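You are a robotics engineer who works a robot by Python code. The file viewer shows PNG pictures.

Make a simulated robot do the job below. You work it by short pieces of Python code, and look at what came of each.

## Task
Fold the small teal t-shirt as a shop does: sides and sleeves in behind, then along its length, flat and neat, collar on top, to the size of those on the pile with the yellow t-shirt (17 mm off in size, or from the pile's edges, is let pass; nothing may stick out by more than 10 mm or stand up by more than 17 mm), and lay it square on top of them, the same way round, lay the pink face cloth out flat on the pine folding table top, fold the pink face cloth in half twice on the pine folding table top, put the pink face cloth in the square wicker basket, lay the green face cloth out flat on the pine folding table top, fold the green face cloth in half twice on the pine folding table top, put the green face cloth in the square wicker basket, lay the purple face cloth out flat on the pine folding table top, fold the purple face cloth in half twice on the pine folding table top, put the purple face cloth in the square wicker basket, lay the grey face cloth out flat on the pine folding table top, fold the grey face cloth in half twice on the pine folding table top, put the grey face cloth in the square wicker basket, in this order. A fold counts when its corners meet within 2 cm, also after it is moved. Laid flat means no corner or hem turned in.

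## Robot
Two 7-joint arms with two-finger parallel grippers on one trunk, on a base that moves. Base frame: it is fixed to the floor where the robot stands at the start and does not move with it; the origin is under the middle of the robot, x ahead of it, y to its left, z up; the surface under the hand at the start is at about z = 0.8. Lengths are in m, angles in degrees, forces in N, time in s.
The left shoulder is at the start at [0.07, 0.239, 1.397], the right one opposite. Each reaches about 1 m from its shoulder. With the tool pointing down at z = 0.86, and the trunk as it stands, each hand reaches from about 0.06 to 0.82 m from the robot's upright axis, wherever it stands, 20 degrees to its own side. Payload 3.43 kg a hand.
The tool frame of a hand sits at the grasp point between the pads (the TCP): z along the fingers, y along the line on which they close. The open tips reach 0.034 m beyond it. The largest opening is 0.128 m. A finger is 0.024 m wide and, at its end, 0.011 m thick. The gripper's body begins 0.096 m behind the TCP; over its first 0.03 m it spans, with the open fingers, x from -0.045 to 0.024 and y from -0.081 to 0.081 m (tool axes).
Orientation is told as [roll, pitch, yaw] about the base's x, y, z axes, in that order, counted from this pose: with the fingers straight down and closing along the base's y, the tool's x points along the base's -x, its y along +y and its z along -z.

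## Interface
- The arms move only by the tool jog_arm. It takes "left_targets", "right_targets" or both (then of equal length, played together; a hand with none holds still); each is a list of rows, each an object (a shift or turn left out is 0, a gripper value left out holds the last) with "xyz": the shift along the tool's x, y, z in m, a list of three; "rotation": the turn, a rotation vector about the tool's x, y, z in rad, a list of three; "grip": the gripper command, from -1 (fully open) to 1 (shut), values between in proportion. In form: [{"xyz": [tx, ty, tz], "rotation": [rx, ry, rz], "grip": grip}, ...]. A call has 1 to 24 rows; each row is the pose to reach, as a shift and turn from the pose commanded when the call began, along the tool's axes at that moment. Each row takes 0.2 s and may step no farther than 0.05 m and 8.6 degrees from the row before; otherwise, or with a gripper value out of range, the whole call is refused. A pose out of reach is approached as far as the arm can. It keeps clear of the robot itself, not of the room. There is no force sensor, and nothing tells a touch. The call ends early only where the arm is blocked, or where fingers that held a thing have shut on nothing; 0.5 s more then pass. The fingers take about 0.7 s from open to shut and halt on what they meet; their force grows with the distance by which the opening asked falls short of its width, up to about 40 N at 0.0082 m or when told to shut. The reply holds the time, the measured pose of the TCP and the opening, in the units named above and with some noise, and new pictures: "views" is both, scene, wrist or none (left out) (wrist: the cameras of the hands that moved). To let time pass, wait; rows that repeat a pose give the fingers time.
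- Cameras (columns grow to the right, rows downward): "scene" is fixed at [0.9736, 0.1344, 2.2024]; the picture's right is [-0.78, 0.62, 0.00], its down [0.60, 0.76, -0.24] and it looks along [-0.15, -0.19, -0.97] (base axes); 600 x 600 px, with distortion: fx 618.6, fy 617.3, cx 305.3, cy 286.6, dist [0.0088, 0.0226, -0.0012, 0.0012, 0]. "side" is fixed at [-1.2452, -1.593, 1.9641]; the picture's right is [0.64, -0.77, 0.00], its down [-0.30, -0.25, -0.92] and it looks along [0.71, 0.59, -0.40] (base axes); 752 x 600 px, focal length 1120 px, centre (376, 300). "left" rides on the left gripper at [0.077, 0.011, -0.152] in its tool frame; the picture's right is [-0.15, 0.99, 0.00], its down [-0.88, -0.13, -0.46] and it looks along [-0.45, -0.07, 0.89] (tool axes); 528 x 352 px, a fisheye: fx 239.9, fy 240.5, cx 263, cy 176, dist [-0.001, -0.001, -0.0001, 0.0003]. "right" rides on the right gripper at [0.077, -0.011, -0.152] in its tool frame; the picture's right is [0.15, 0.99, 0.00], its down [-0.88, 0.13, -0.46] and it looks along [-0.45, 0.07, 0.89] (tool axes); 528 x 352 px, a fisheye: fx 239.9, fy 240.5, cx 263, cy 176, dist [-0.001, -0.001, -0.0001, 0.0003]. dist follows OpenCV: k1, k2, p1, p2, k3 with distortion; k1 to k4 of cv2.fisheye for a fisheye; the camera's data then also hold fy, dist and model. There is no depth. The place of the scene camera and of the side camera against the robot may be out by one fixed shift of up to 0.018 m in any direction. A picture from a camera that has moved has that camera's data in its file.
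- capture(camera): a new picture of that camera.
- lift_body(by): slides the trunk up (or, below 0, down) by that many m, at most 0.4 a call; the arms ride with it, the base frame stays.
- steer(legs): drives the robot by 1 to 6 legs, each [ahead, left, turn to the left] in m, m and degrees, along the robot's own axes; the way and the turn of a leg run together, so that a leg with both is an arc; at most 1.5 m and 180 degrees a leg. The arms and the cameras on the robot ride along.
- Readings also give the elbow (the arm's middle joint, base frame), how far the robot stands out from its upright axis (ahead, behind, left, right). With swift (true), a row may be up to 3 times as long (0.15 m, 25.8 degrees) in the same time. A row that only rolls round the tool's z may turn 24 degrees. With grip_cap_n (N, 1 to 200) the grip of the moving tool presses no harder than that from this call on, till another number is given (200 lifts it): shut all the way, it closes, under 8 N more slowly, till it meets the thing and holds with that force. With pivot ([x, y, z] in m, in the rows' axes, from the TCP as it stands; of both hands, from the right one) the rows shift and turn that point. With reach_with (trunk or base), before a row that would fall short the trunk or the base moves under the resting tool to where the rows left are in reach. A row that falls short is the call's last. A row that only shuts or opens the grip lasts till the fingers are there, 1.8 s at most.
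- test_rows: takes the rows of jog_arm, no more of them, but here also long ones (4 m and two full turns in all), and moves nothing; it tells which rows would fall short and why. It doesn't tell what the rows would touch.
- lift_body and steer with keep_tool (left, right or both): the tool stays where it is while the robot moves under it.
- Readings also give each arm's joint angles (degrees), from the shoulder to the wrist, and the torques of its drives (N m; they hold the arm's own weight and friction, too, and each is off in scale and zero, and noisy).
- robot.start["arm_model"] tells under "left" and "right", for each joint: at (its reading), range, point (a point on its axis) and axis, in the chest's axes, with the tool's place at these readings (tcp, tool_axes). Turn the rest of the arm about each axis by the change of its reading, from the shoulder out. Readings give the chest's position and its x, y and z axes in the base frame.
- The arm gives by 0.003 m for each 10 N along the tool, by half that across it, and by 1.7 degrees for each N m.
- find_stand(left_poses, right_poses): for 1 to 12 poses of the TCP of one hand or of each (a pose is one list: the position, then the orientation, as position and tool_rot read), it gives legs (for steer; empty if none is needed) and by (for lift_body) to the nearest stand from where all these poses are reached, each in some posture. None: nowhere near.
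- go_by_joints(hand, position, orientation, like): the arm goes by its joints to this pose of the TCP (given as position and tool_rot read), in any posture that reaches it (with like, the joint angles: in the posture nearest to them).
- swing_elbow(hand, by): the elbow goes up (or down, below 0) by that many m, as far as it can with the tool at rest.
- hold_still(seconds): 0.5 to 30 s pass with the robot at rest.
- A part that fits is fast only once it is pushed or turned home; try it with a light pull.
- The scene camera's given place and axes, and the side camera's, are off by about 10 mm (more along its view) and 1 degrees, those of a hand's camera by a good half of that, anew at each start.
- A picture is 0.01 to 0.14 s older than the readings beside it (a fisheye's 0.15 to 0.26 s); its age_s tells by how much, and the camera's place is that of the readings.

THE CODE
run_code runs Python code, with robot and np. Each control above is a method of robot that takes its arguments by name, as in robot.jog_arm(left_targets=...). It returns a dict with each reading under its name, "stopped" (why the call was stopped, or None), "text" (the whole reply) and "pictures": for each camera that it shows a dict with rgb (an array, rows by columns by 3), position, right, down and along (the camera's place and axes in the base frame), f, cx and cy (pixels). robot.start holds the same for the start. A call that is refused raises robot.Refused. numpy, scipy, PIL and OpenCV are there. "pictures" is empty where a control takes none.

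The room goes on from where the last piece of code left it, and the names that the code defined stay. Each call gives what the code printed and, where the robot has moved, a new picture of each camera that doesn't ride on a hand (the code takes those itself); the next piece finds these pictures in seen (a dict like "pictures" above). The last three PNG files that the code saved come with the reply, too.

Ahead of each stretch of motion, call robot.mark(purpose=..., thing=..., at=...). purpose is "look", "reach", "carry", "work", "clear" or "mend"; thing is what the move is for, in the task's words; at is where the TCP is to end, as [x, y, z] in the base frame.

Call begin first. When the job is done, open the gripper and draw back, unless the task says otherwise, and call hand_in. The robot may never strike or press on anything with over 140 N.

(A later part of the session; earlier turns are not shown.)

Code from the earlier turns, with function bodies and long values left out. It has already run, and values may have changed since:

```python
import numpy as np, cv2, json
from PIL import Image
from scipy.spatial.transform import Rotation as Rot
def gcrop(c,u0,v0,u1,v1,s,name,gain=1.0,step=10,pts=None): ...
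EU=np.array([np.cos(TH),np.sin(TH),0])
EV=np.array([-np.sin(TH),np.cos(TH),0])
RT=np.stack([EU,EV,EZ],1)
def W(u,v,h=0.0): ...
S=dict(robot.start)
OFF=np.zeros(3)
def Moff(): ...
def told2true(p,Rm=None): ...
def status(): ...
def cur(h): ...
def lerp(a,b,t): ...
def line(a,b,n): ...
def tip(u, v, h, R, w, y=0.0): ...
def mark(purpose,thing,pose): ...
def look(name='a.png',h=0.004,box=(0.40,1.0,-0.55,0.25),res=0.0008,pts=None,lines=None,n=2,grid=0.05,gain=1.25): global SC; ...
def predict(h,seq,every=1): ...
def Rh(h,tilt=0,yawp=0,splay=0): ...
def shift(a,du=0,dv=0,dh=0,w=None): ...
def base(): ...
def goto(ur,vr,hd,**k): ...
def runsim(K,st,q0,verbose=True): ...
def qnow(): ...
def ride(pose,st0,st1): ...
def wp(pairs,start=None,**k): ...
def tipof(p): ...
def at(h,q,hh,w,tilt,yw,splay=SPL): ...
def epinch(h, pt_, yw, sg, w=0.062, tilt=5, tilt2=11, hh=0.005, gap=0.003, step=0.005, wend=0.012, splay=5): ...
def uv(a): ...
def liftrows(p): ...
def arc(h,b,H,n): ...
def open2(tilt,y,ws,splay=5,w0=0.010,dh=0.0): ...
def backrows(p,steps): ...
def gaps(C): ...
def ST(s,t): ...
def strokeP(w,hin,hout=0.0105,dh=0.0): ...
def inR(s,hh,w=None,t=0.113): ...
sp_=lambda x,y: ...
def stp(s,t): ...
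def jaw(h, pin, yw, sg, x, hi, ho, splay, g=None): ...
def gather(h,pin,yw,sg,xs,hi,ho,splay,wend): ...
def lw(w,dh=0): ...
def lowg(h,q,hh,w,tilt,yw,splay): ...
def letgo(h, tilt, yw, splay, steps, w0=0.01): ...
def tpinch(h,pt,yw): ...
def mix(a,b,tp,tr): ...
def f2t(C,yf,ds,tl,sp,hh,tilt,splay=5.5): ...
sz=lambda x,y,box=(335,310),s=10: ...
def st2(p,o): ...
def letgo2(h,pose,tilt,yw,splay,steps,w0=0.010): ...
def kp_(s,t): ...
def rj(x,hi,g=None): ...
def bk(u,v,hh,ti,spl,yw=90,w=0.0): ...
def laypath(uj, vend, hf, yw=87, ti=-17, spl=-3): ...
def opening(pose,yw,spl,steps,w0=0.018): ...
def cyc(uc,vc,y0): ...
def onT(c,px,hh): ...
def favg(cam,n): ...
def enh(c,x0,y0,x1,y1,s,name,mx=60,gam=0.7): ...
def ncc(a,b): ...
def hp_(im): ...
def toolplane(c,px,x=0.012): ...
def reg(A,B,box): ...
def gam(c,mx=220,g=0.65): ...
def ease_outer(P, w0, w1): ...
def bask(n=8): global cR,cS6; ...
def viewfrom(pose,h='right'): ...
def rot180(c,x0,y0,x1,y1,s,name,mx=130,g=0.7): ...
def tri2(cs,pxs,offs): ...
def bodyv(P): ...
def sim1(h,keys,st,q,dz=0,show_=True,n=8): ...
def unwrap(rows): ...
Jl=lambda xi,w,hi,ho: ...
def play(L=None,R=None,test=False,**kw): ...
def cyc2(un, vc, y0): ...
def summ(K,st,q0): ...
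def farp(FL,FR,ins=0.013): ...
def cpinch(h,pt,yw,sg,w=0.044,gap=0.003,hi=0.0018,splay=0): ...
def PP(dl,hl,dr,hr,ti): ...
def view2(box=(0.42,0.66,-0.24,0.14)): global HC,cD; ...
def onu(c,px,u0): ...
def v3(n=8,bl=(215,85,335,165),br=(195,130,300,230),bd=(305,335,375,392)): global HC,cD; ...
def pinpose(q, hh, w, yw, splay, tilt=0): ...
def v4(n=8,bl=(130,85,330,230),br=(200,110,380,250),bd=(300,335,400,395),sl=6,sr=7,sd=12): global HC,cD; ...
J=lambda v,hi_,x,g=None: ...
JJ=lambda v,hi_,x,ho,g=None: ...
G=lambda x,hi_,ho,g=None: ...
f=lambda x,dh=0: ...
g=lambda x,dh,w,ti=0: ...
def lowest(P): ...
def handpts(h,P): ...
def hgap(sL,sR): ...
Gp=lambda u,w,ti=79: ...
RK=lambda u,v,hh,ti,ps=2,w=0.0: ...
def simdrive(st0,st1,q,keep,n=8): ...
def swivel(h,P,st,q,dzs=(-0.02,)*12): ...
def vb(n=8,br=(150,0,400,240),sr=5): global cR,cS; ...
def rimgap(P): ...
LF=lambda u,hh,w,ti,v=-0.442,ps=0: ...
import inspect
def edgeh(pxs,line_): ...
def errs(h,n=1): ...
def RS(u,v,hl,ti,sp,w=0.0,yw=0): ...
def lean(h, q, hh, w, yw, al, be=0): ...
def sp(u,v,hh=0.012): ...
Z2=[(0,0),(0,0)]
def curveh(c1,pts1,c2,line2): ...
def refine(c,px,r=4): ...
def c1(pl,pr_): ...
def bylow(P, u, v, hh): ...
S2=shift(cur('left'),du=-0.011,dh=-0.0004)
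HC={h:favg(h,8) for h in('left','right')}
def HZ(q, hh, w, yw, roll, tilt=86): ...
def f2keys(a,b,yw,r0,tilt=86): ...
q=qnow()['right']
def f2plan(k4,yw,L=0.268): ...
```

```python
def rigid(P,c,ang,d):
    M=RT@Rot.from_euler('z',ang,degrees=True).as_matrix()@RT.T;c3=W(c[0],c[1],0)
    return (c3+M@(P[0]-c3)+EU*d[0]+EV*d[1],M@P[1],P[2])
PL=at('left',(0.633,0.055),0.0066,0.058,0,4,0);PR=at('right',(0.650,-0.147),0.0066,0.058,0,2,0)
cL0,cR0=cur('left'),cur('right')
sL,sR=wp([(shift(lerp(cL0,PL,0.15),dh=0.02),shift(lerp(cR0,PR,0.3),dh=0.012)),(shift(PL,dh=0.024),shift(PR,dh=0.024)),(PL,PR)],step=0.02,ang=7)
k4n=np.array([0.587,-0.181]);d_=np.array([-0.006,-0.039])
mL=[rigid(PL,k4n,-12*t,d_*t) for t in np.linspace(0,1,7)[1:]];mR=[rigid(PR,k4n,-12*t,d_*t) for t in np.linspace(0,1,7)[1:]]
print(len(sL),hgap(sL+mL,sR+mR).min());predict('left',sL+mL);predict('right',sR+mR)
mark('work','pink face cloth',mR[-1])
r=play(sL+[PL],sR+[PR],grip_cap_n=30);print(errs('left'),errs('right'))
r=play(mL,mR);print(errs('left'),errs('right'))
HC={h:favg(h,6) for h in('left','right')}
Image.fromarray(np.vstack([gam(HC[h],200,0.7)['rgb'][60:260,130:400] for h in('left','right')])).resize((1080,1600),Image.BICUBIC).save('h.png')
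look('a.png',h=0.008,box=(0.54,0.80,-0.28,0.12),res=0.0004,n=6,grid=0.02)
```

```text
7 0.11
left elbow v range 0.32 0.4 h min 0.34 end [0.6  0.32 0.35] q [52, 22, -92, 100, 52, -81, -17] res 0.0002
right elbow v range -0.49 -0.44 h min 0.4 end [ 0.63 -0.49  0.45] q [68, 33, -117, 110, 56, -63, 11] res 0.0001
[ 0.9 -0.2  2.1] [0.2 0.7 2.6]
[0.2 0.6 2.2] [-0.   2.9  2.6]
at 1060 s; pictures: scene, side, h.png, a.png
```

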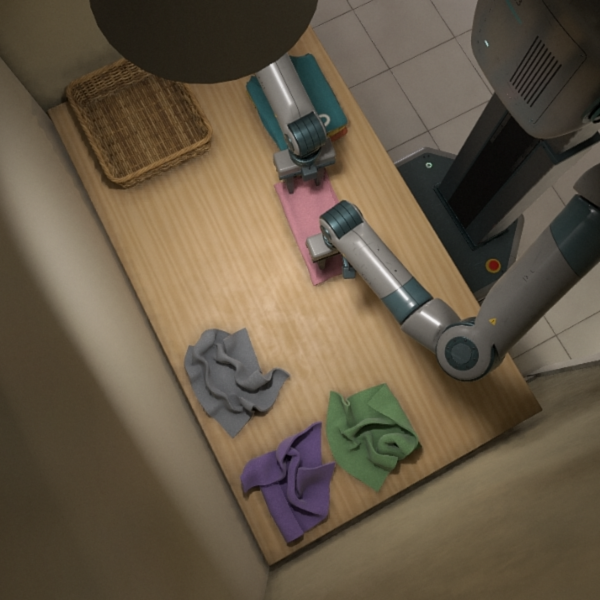

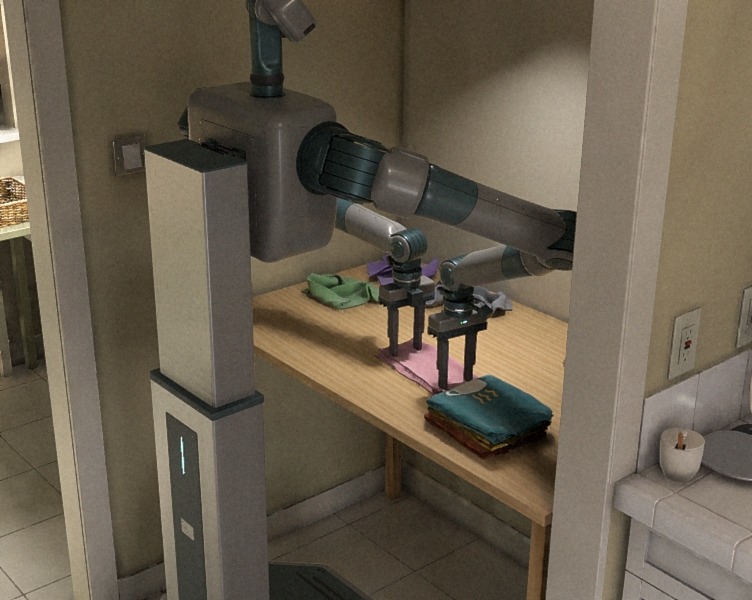

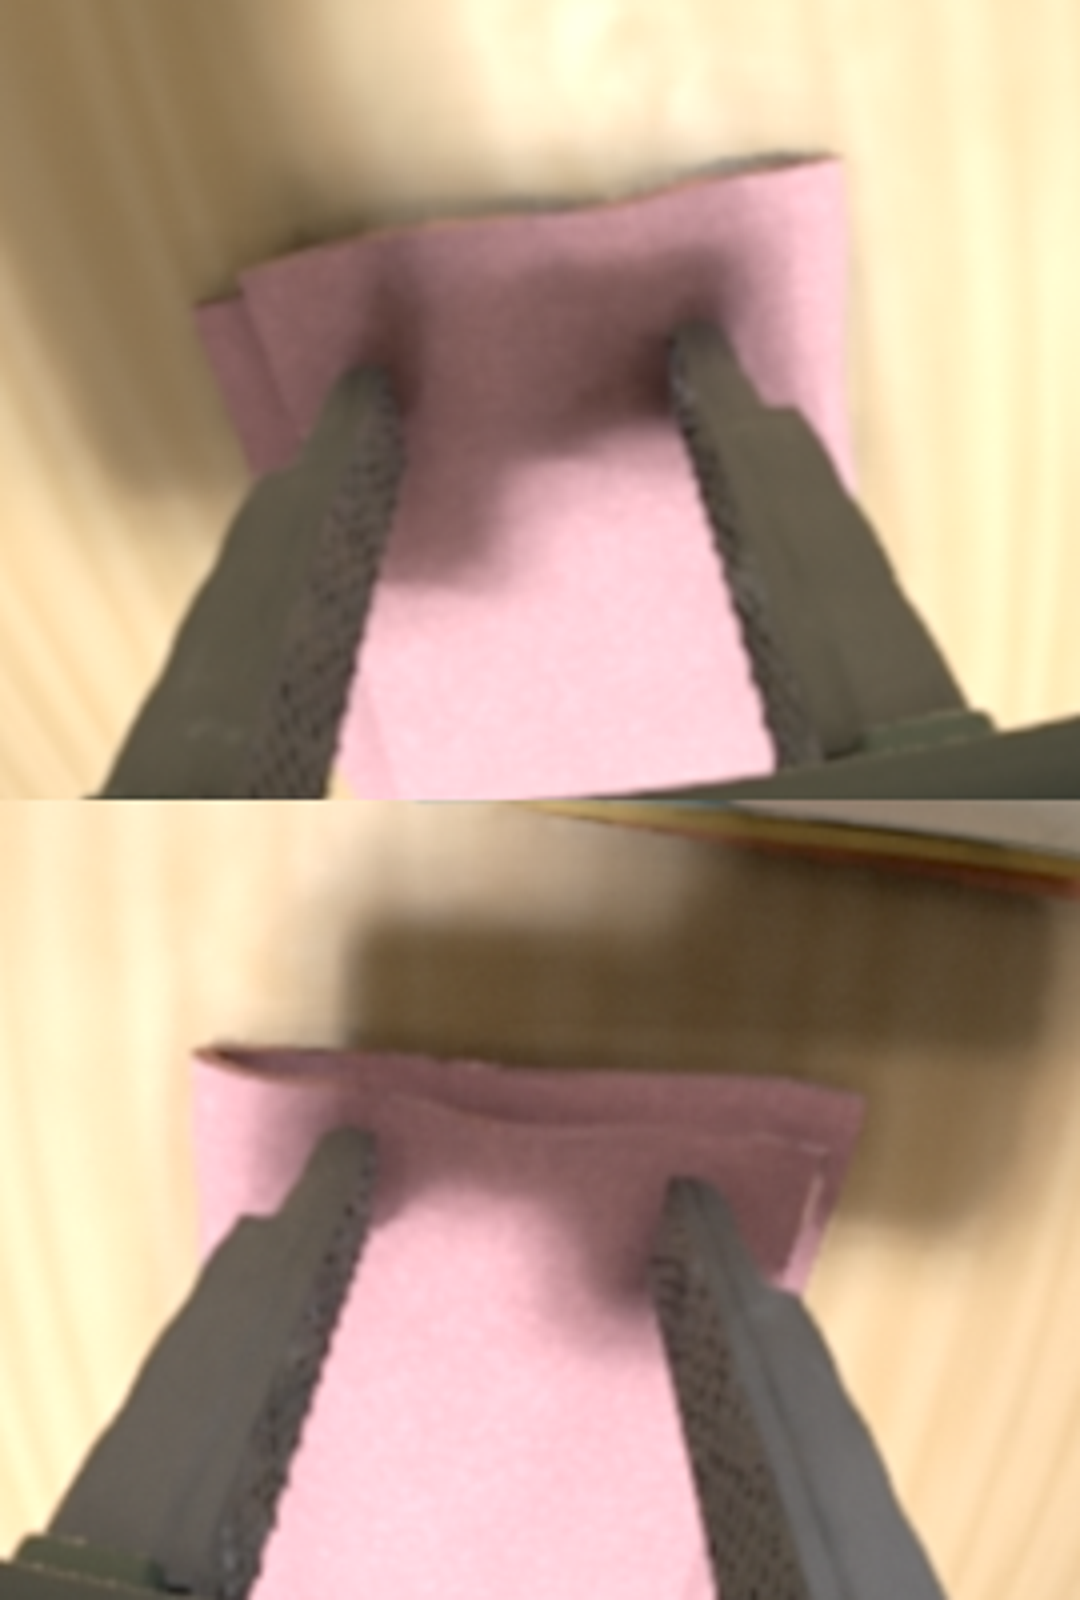

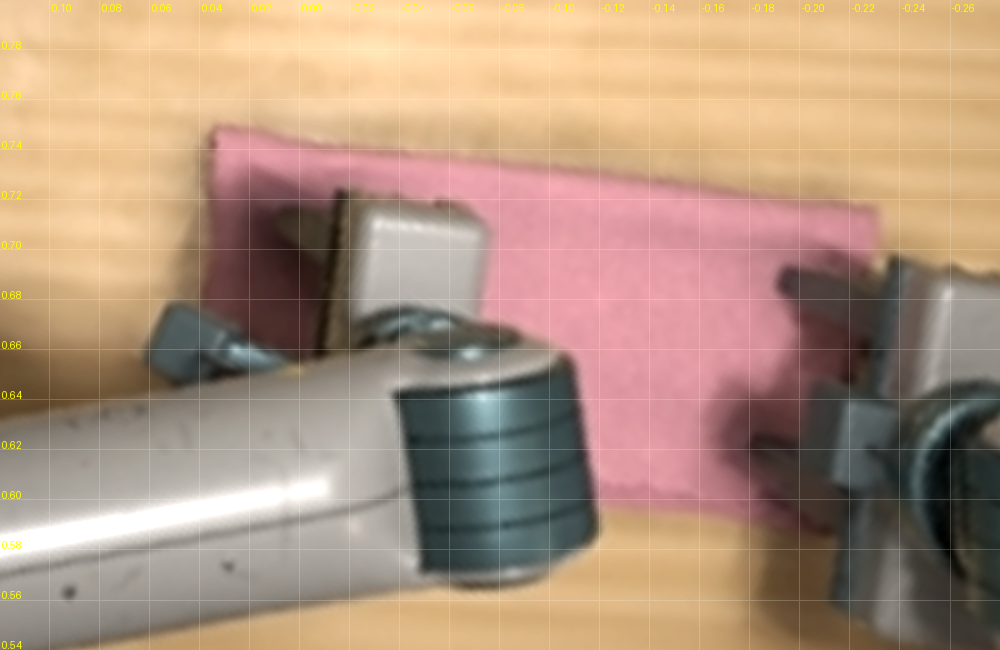

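```python
C=c1([(178,136),(189.3,128.6)],[(336.8,148.5),(346.3,134)]);print({k:x.round(4) for k,x in C.items()})
r=play([shift(cur('left'),dh=0.0011)],[shift(cur('right'),dh=0.0015)]);print(errs('left'),errs('right'))
b=base();du=0.399-(C['k4'][0]+0.002);print(du)
tl={h:tipof(cur(h)) for h in('left','right')}
mark('work','pink face cloth',shift(cur('right'),du,0.02))
r=goto(b[0]+du,b[1]+0.02,b[2]);status()
HC={h:favg(h,6) for h in('left','right')}
Image.fromarray(np.vstack([gam(HC[h],200,0.7)['rgb'][60:260,130:400] for h in('left','right')])).resize((1080,1600),Image.BICUBIC).save('h.png')
look('a.png',h=0.004,box=(0.36,0.62,-0.28,0.12),res=0.0004,n=6,grid=0.02)
```

```text
{'k1': array([0.6111, 0.0397, 0.004 ]), 'k2': array([0.625 , 0.0433, 0.0085]), 'k3': array([ 0.5855, -0.2083,  0.0085]), 'k4': array([ 0.577 , -0.2193,  0.004 ])}
[0.4 0.3 1.3] [-0.2  1.6  1.5]
-0.18002822631907323
base [ 0.0287 -0.0308  0.8526] None
left tcp [0.4957 0.0211 0.0431] err [0. 0. 0.] ori [-97.7  -0.   -0.1] w 0.0563 elbow [0.42 0.34 0.35] q [52, 22, -92, 101, 52, -82, -16]
right tcp [ 0.4698 -0.1791  0.0438] err [0. 0. 0.] ori [80.2  0.3 -0.1] w 0.0565 elbow [ 0.45 -0.48  0.44] q [68, 33, -116, 112, 55, -64, 12]
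t 1066.7 stopped None chest z 1.396
at 1067 s; pictures: scene, side, h.png, a.png
```

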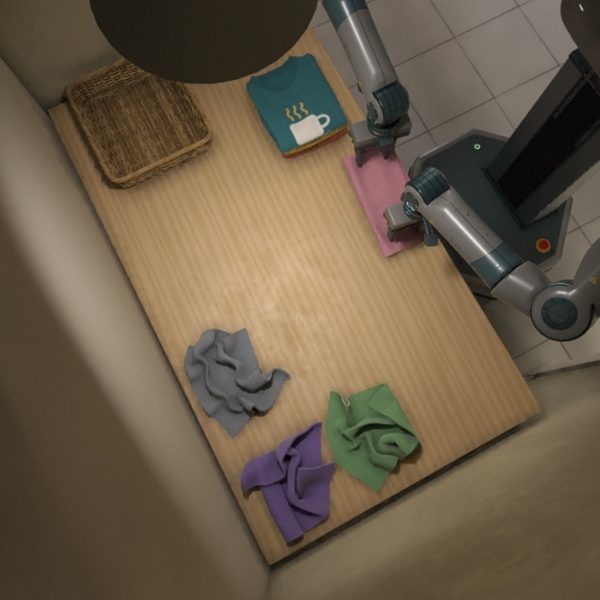

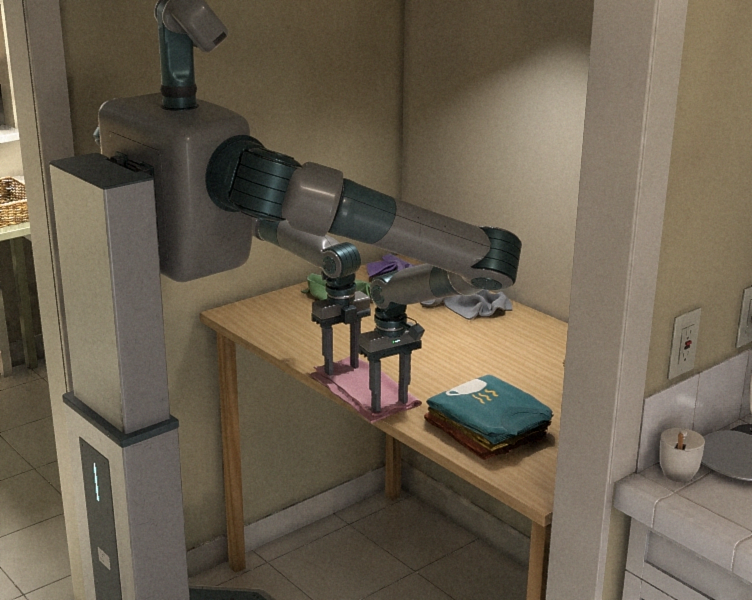

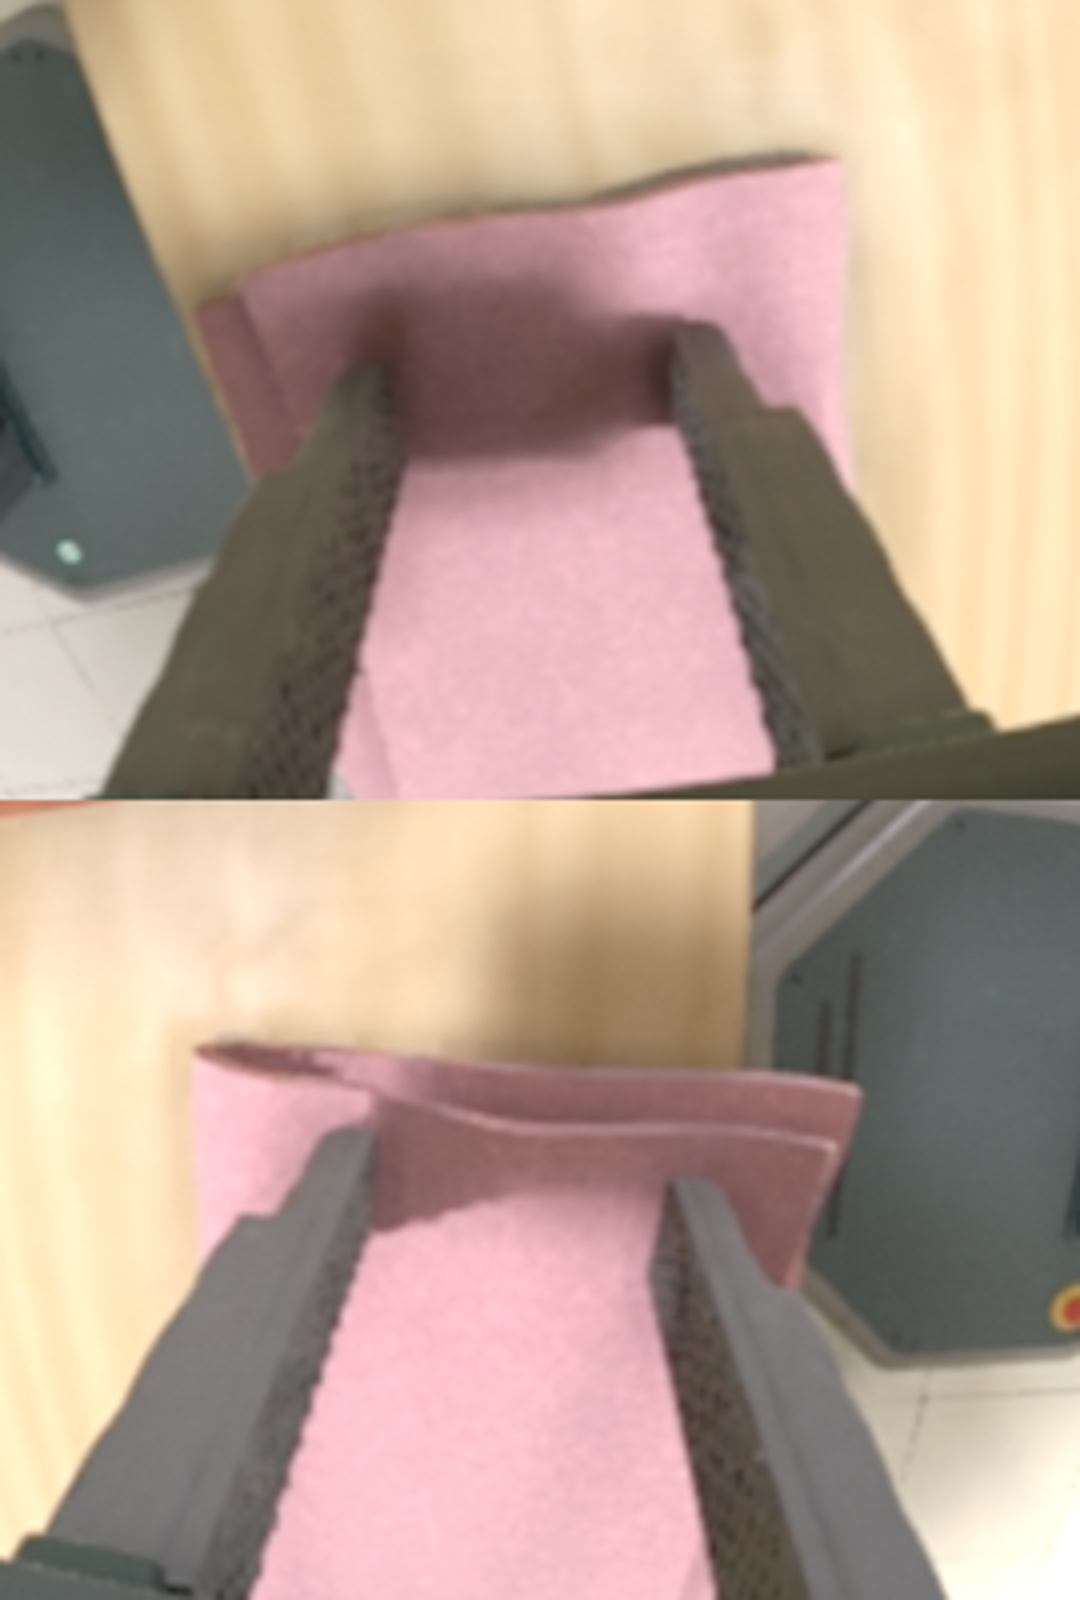

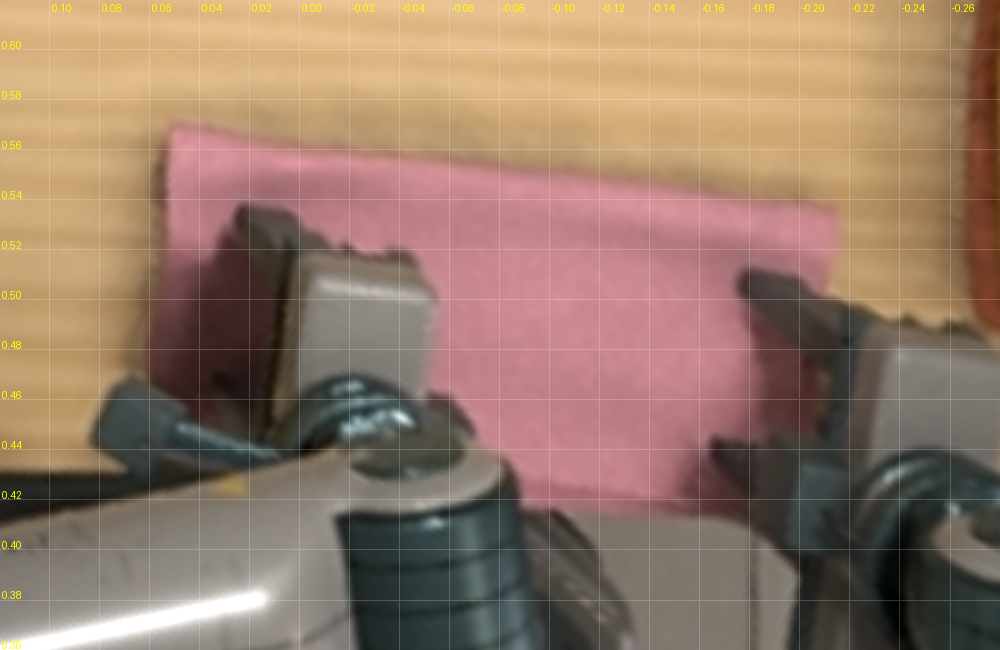

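```python
for h in('left','right'): print(h,(tipof(cur(h))-tl[h]).round(4))
print('edge',[onT(HC['right'],p,0.0013).round(4) for p in((318,60),(316.8,125))],[onT(HC['left'],p,0.0013).round(4) for p in((145.5,60),(192.5,180))])
C=c1([(178.5,135.5),(189.8,128.3)],[(339,146),(345.3,131.8)]);print({k:x.round(4) for k,x in C.items()})
print('crease ends',onT(HC['left'],(339.5,99.5),0.010).round(4),onT(HC['right'],(178.8,122.5),0.010).round(4))
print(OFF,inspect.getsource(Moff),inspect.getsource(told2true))
Image.fromarray(gam(HC['right'],200,0.7)['rgb']).resize((1056,704),Image.BICUBIC).save('f.png')
```

```text
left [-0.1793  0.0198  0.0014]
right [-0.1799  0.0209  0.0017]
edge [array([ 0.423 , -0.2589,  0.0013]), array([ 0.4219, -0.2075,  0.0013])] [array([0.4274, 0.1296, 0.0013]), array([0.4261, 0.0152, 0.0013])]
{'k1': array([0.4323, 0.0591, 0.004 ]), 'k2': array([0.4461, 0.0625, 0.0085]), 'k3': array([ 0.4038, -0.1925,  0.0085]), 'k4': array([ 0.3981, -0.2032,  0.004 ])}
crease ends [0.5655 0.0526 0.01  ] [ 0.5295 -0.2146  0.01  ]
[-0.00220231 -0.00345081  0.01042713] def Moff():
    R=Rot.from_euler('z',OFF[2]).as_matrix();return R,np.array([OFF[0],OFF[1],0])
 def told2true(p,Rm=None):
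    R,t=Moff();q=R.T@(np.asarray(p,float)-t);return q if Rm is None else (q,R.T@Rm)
at 1067 s; pictures: f.png
```

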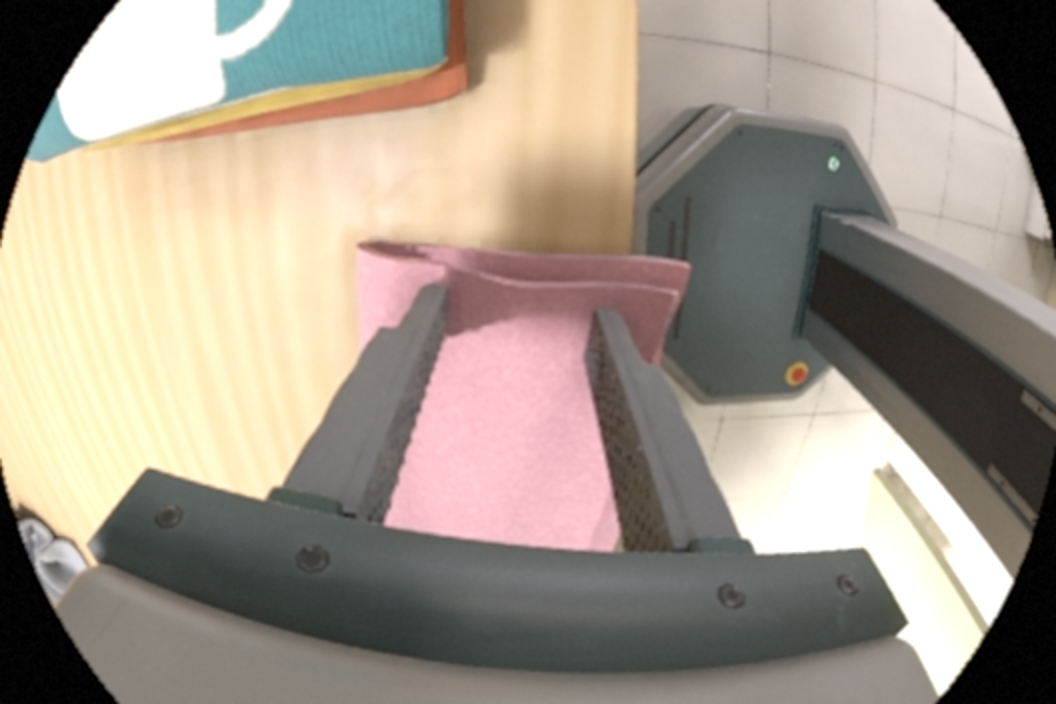

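```python
YS=-6.7;e1=uv(YS);e2=uv(YS+90)
k4=C['k4'][:2]+[0.0036,0];k1=C['k1'][:2].copy()
ga=k4+e2*0.021;ga=ga+e1*(0.4222-ga[0])/e1[0];print('grip',ga,(ga-k4)@e1)
ce=np.array([0.5325,-0.2145]);ptL=ce-e1*0.027+e2*0.0008
sL0,gaL,shL,pinL=epinch('left',ptL,YS+90,-1,w=0.047,splay=3)
cL0,cR0=cur('left'),cur('right')
KR=[RK(0.465,-0.179,0.05,10,-8,0.05),RK(0.405,-0.178,0.062,48,-7,0.045),RK(0.37,-0.176,0.028,77,YS,0.04),HZ(ga-e1*0.042,0.005,0.036,YS,0,84)]
KL=[shift(cL0,dh=0.04),at('left',(0.50,-0.08),0.06,0.05,3,35,2),at('left',(0.505,-0.165),0.055,0.047,5,75,3),shift(sL0,dh=0.035)]
sL,sR=wp(list(zip(KL,KR)),step=0.035,ang=8);print(len(sL),hgap(sL,sR).min(),np.array([lowest(x) for x in sR]).round(3).tolist())
predict('left',sL);predict('right',sR)
r=play(sL,sR,test=True)
K=f2plan(k4,YS,0.266);s2L,s2R=wp([k for n_,k in K],start=(sL[-1],sR[-1]),step=0.04,ang=12)
r=play(sL[3::4]+s2L,sR[3::4]+s2R,test=True)
```

```text
grip [ 0.4222     -0.18441551] 0.018163948932494147
14 0.027 [[0.428, -0.185, 0.022], [0.424, -0.186, 0.036], [0.416, -0.186, 0.038], [0.408, -0.186, 0.038], [0.399, -0.187, 0.037], [0.392, -0.187, 0.035], [0.386, -0.187, 0.031], [0.38, -0.187, 0.027], [0.375, -0.187, 0.021], [0.372, -0.187, 0.014], [0.368, -0.187, 0.007], [0.366, -0.188, -0.002], [0.37, -0.189, -0.014], [0.379, -0.167, -0.024]]
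left elbow v range 0.11 0.35 h min 0.3 end [0.39 0.11 0.3 ] q [43, -10, -75, 75, 34, -99, 68] res 0.0
right elbow v range -0.48 -0.41 h min 0.21 end [ 0.23 -0.41  0.21] q [21, 23, -120, 93, -61, -115, 33] res 0.0002
test 14 rows: every row is in reach
test 20 rows: every row is in reach
at 1067 s; pictures: scene, side
```

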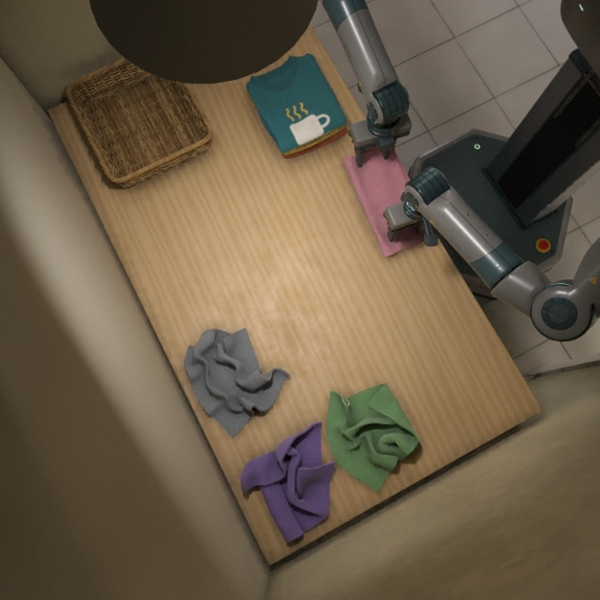

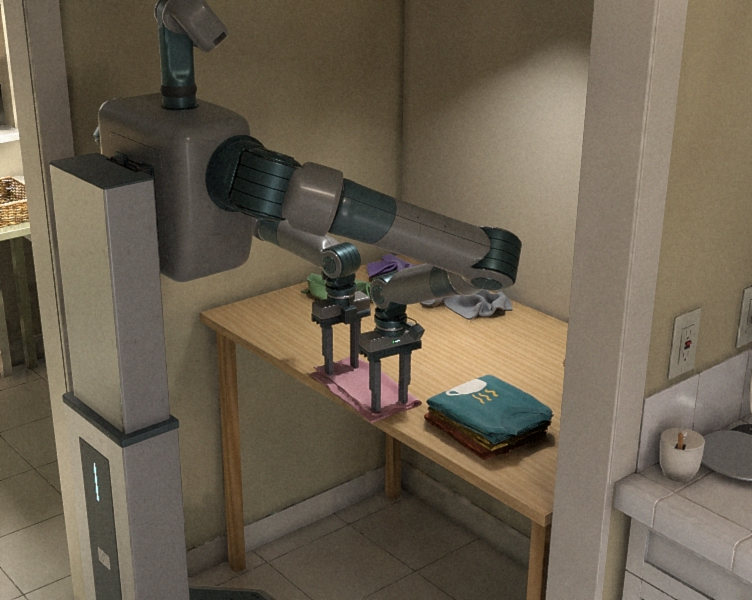

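```python
KL=[shift(cL0,dh=0.035),at('left',(0.505,-0.025),0.06,0.05,3,28,2),at('left',(0.51,-0.125),0.06,0.047,5,68,3),shift(sL0,dh=0.035)]
sL,sR=wp(list(zip(KL,KR)),step=0.035,ang=8);print(len(sL),hgap(sL,sR))
if hgap(sL,sR).min()>0.04:
    mark('reach','pink face cloth',HZ(ga,0.005,0.036,YS,0,84))
    r=play(sL,sR,grip_cap_n=30);status()
HC={h:favg(h,6) for h in('left','right')};cD=favg('side',6)
Image.fromarray(np.vstack([gam(HC[h],200,0.7)['rgb'][30:230,130:400] for h in('left','right')])).resize((1080,1600),Image.BICUBIC).save('h.png')
gcrop(gam(cD,200,0.7),300,350,440,450,8,'d.png',1.0,10)
```

```text
14 [0.111 0.105 0.091 0.075 0.058 0.059 0.079 0.089 0.097 0.092 0.095 0.104
 0.111 0.113]
left tcp [ 0.5061 -0.1924  0.0723] err [0.1 0.5 0.5] ori [-7.1  4.5 -3.5] w 0.0473 elbow [0.39 0.11 0.3 ] q [42, -9, -75, 77, 34, -100, 68]
right tcp [ 0.3471 -0.1762  0.0084] err [ 0.2 -0.6 -0.2] ori [ 89.3  -6.8 -83.8] w 0.0365 elbow [ 0.2  -0.42  0.21] q [16, 25, -112, 93, -67, -110, 30]
t 1070.7 stopped None chest z 1.3963
at 1071 s; pictures: scene, side, h.png, d.png
```

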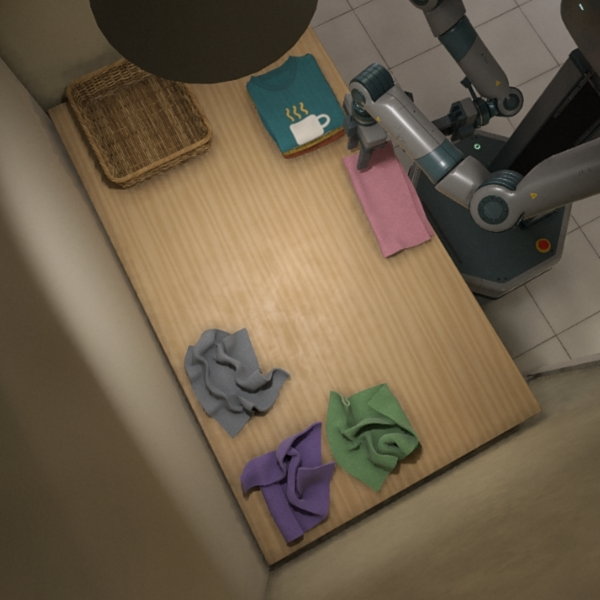

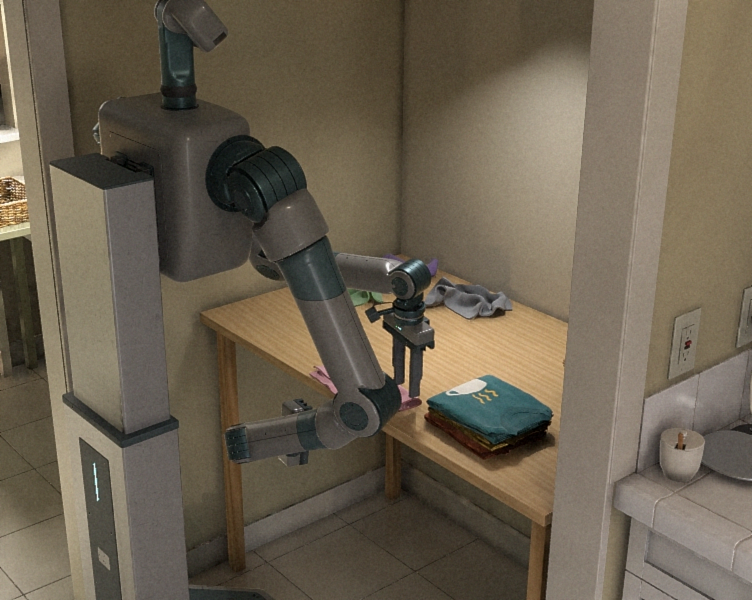

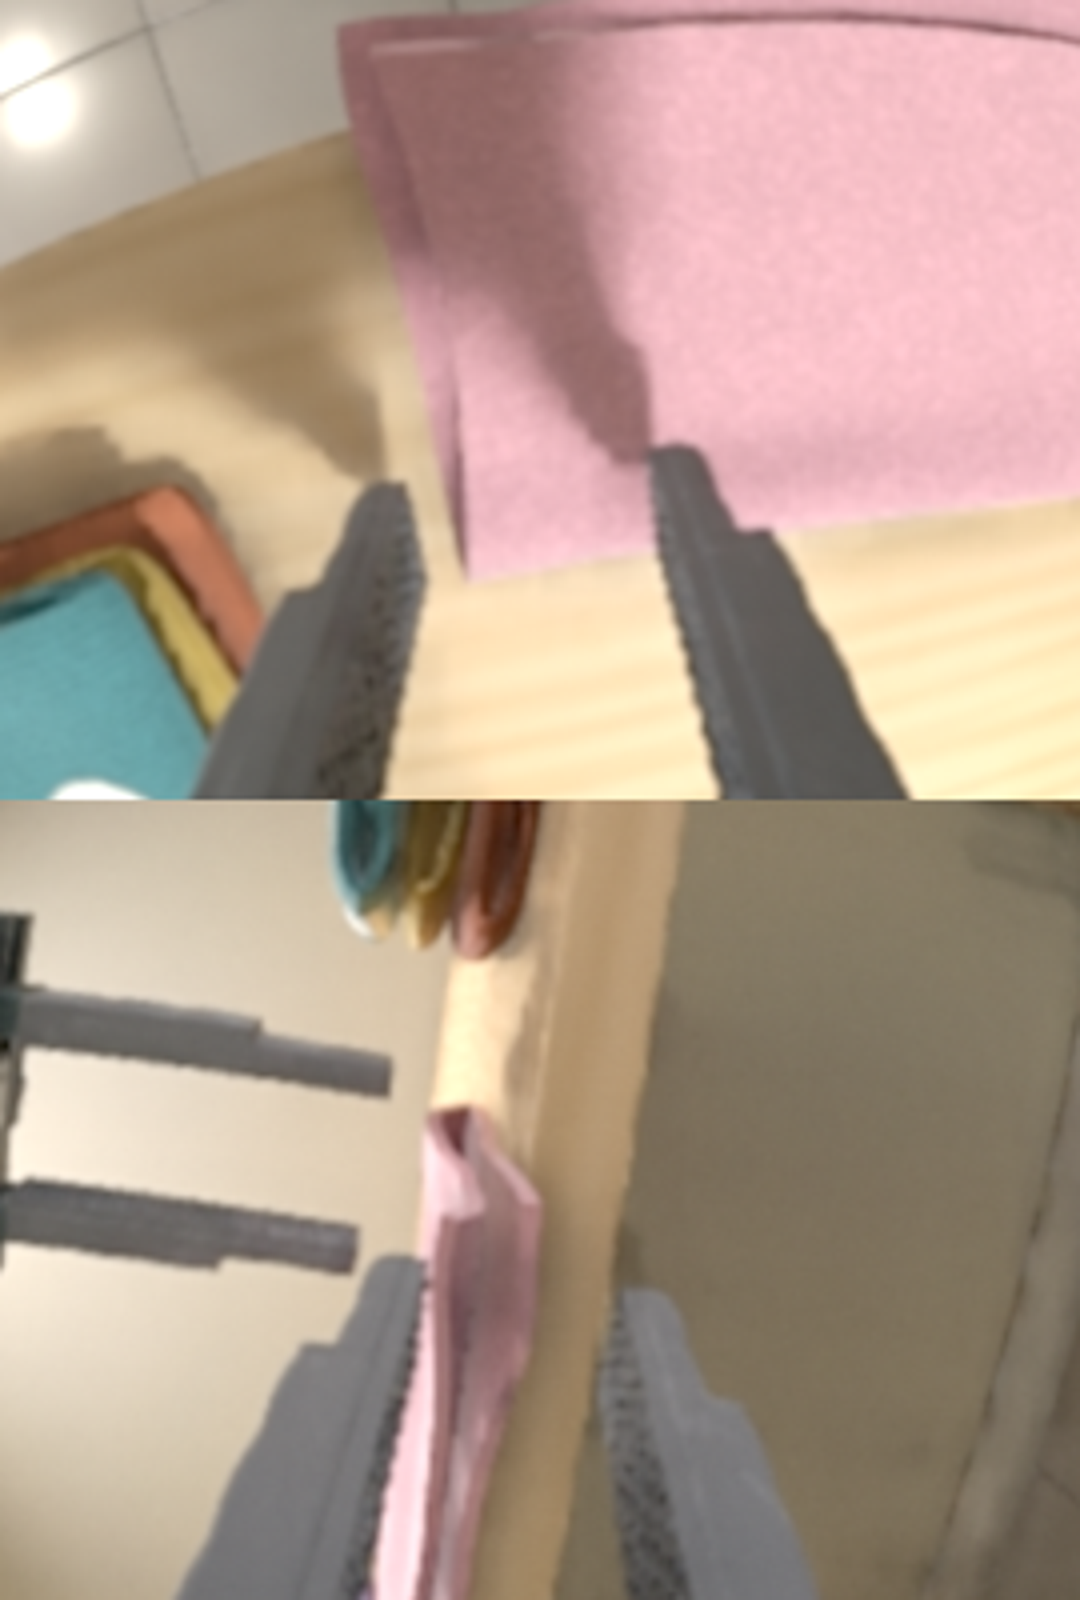

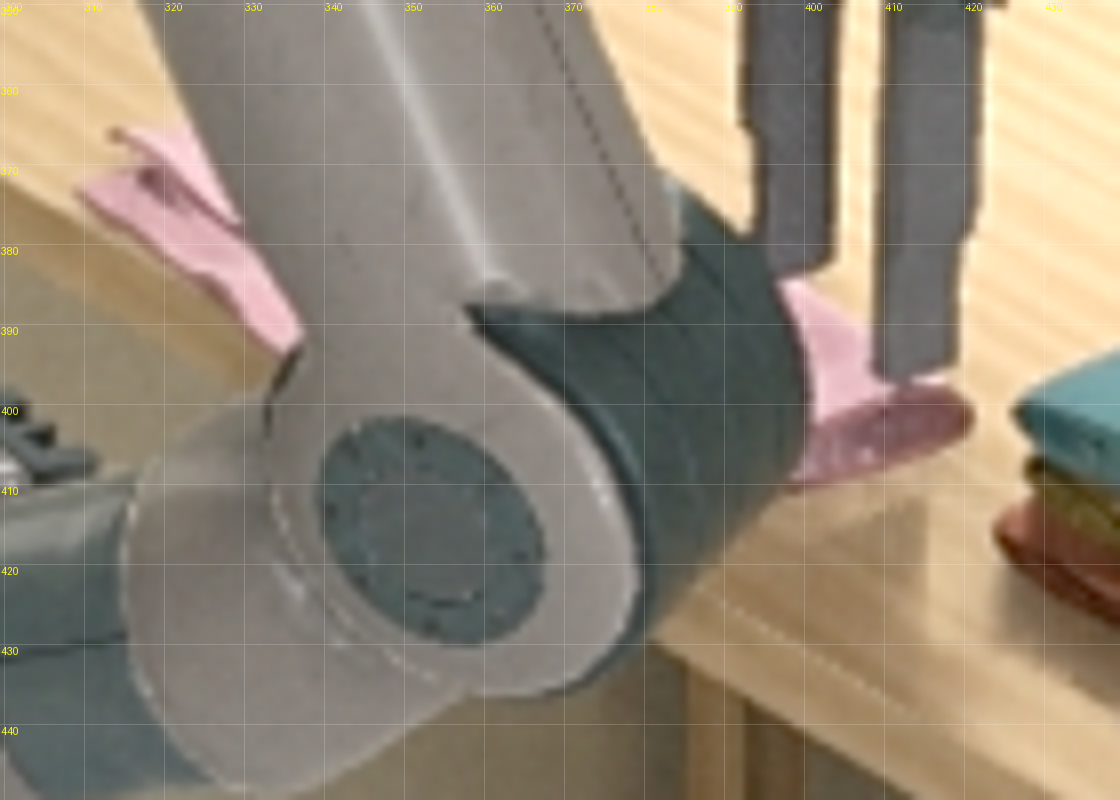

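```python
print('k4',tri2([HC['left'],HC['right']],[(214.5,36.3),(263.8,129.5)],Z2),'k3',tri2([HC['left'],HC['right']],[(223,41.3),(241.3,134.5)],Z2))
print('crease end',onT(HC['left'],(247.3,175.3),0.012),'edge pts',onT(HC['left'],(238,140),0.004),onT(HC['left'],(244,140),0.016),'table edge',onT(HC['left'],(217,63),0.0013))
gR=[HZ(ga-e1*0.036,0.009,0.046,YS,0,84),HZ(ga-e1*0.02,0.0105,0.046,YS,0,84),HZ(ga-e1*0.006,0.0105,0.046,YS,0,85),HZ(ga-e1*0.001,0.0095,0.040,YS,0,86),HZ(ga,0.008,0.028,YS,0,86),HZ(ga,0.006,0.018,YS,0,86),HZ(ga,0.005,0.0,YS,0,86),HZ(ga,0.005,0.0,YS,0,86),HZ(ga,0.005,0.0,YS,0,86)]
r=play(None,gR,grip_cap_n=12);print(S['right_width'],errs('right'))
HC={h:favg(h,6) for h in('left','right')}
Image.fromarray(np.vstack([gam(HC[h],200,0.7)['rgb'][0:200,130:400] for h in('left','right')])).resize((1080,1600),Image.BICUBIC).save('h.png')
```

```text
k4 (array([ 0.4031, -0.202 , -0.0013]), [0.0017, 0.0017]) k3 (array([ 0.4109, -0.1947,  0.0169]), [0.0009, 0.0009])
crease end [ 0.53442994 -0.21049686  0.012     ] edge pts [ 0.49990622 -0.20881152  0.004     ] [ 0.49717128 -0.20228993  0.016     ] table edge [ 0.42647032 -0.20515352  0.0013    ]
0.0186 [ 0.1 -0.7 -0.4]
at 1073 s; pictures: scene, side, h.png
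```

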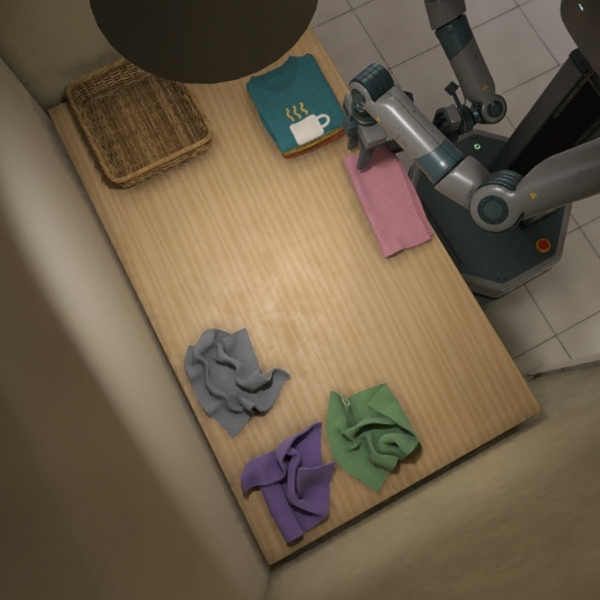

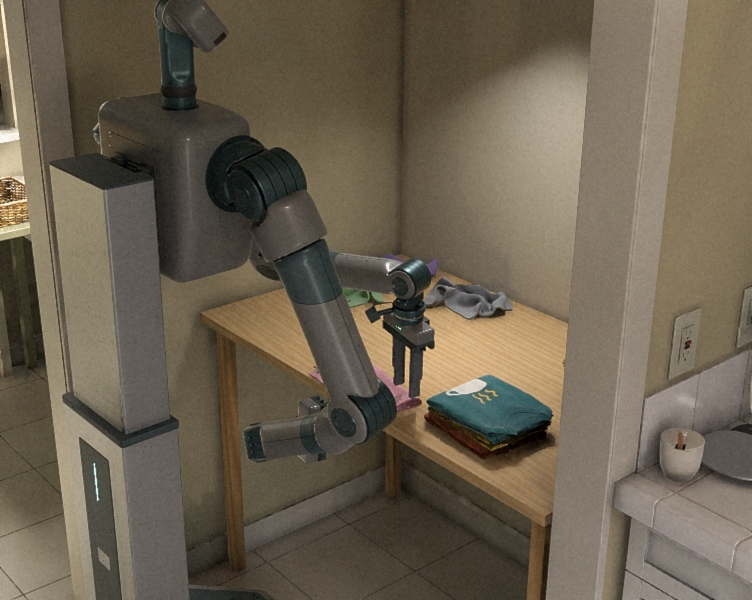

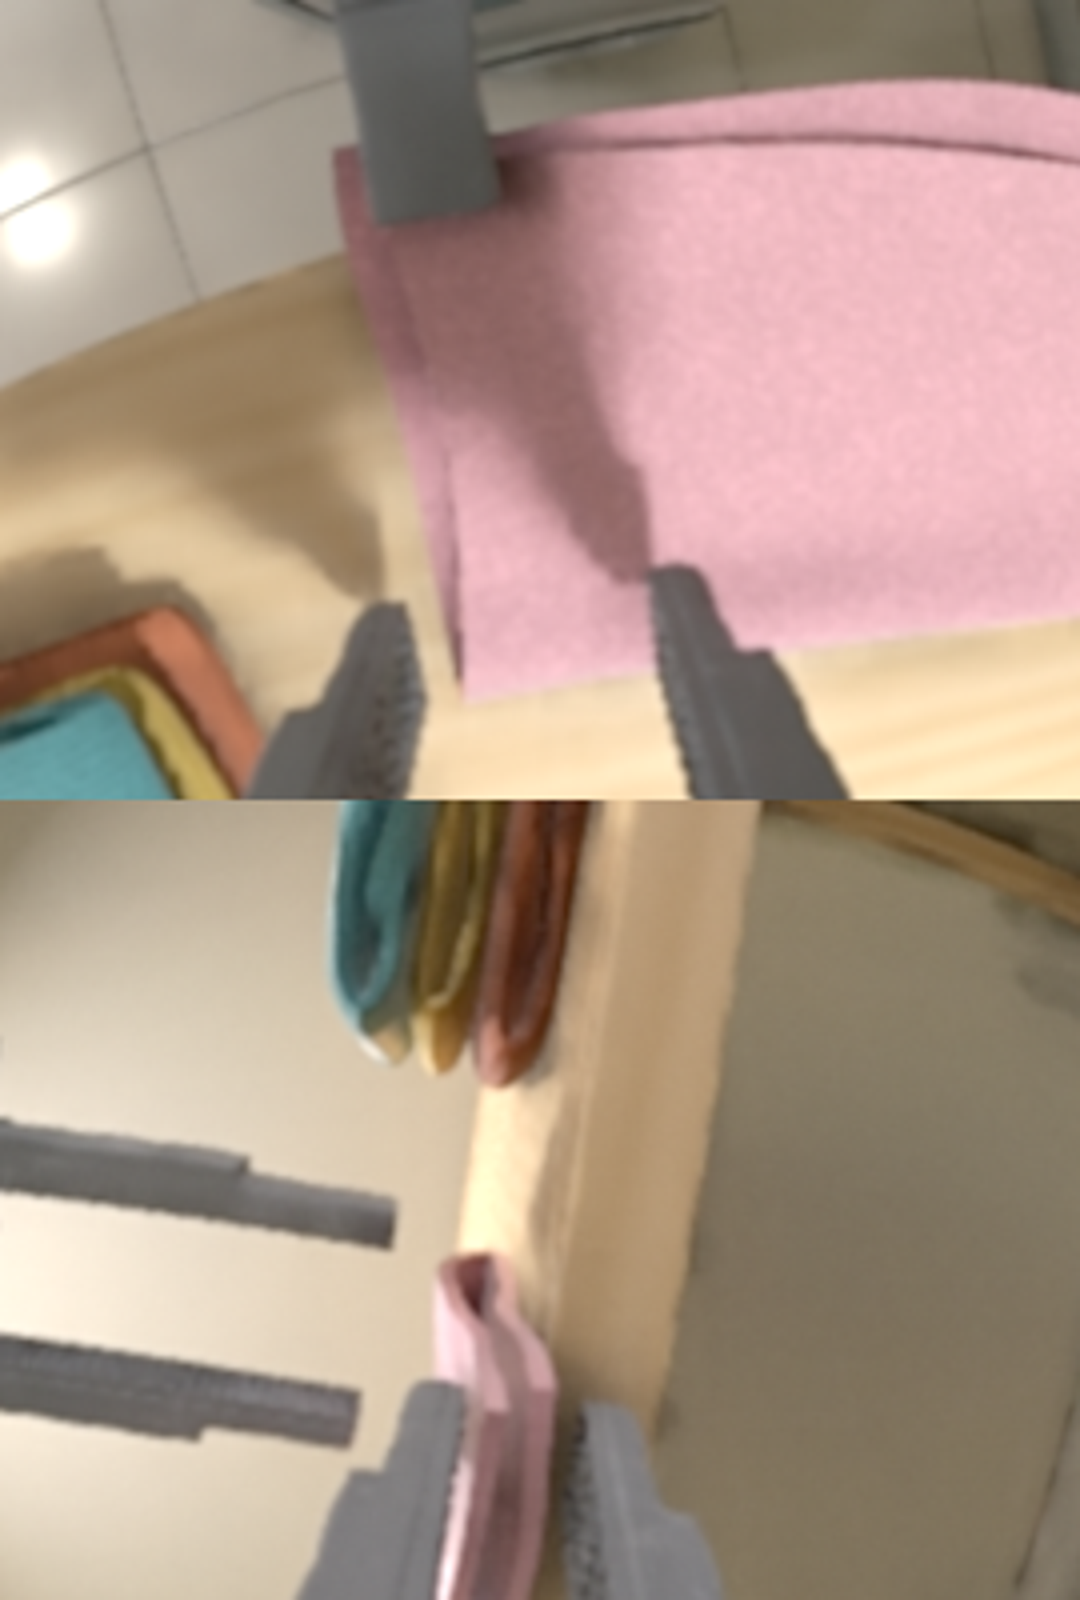

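```python
print(r['text'][:900])
cc=robot.capture(camera='right');print(cc.get('right_width'),cc['text'][:300])
gcrop(gam(favg('right',6),200,0.7),220,110,310,200,12,'f.png',1.0,5)
```

```text
time_s: 1073.1
left_position: [0.4626, -0.2812, 0.8702]
left_tool_rot: [4.9, -2.8, -17.1]
left_width: 0.0473
left_joint angles: [42.4, -9.4, -75.1, 76.7, 34.0, -100.0, 68.0]
left_joint torques: [28.38, -12.54, 6.47, 2.8, 0.22, -0.22, 0.04]
left_elbow: [0.397, 0.039, 1.093]
right_position: [0.3488, -0.2497, 0.805]
right_tool_rot: [-85.9, 0.0, 73.1]
right_width: 0.0186
right_joint angles: [11.3, 27.1, -99.7, 90.8, -72.8, -99.4, 28.6]
right_joint torques: [5.24, 4.18, 1.67, 7.43, -1.08, -0.48, 0.15]
right_elbow: [0.097, -0.463, 1.007]
right joints allow a turn about the tool's z of: [140.0, -200.0]
trunk travel left (down, up): [-0.876, 0.064]
robot x, y, heading: [0.0207, -0.0388, -9.2]
stands out: [0.52, 0.3, 0.31, 0.48]
chest position: [0.0249, -0.0414, 1.3956]
chest axes: [[0.9869, -0.1615, -0.0025], [0.1615, 0.9869, 0.0013], [0.0023, -0.0017, 1.0]]
None taken
at 1073 s; pictures: f.png
```

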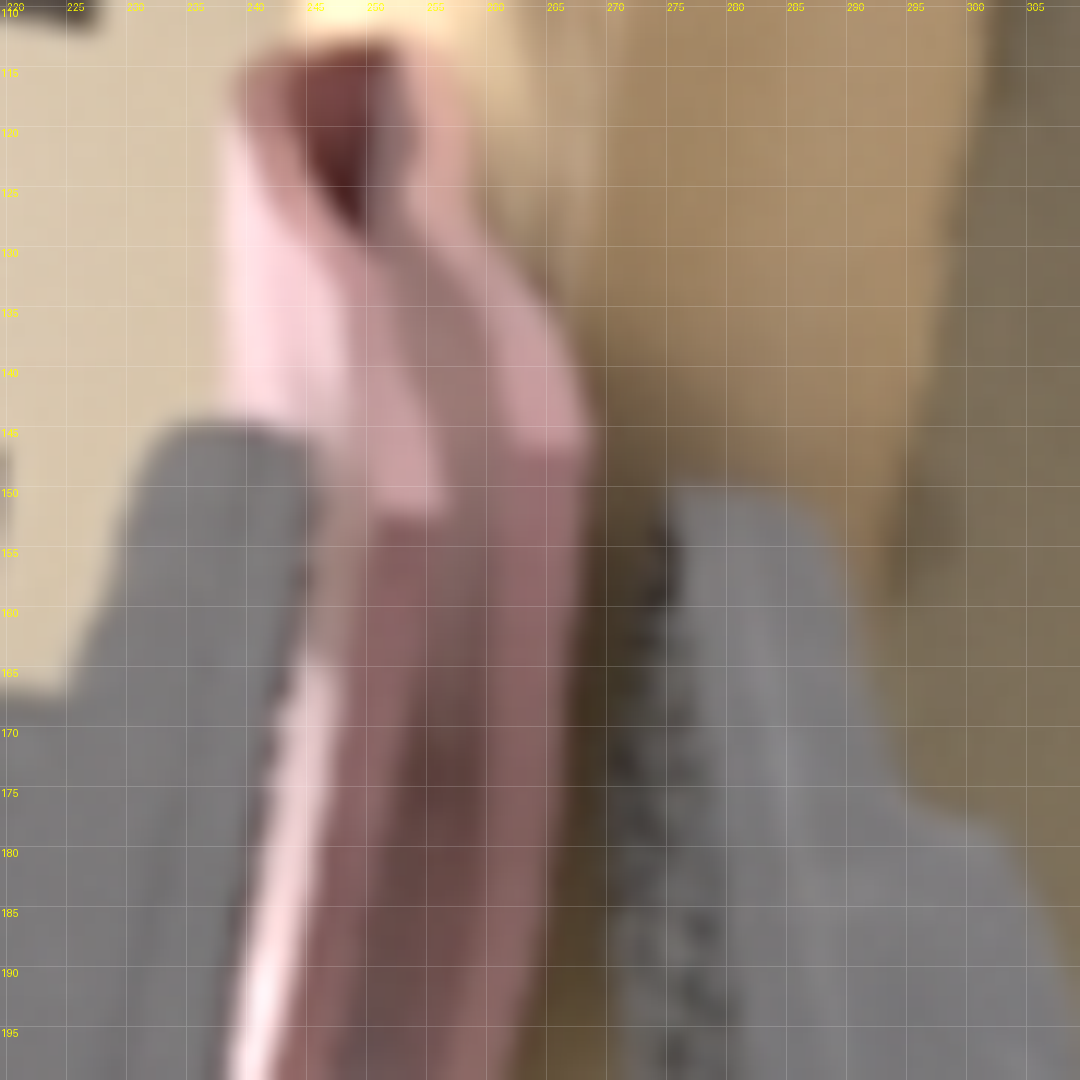

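```python
P_=shift(cur('right'),du=-0.0008)
r=play(None,[P_]*3,grip_cap_n=20);print(S['right_width'],errs('right'))
gcrop(gam(favg('right',6),200,0.7),220,110,310,200,12,'f.png',1.0,5)
```

```text
0.0049 [ 0.4 -0.3  0. ]
at 1074 s; pictures: scene, side, f.png
```

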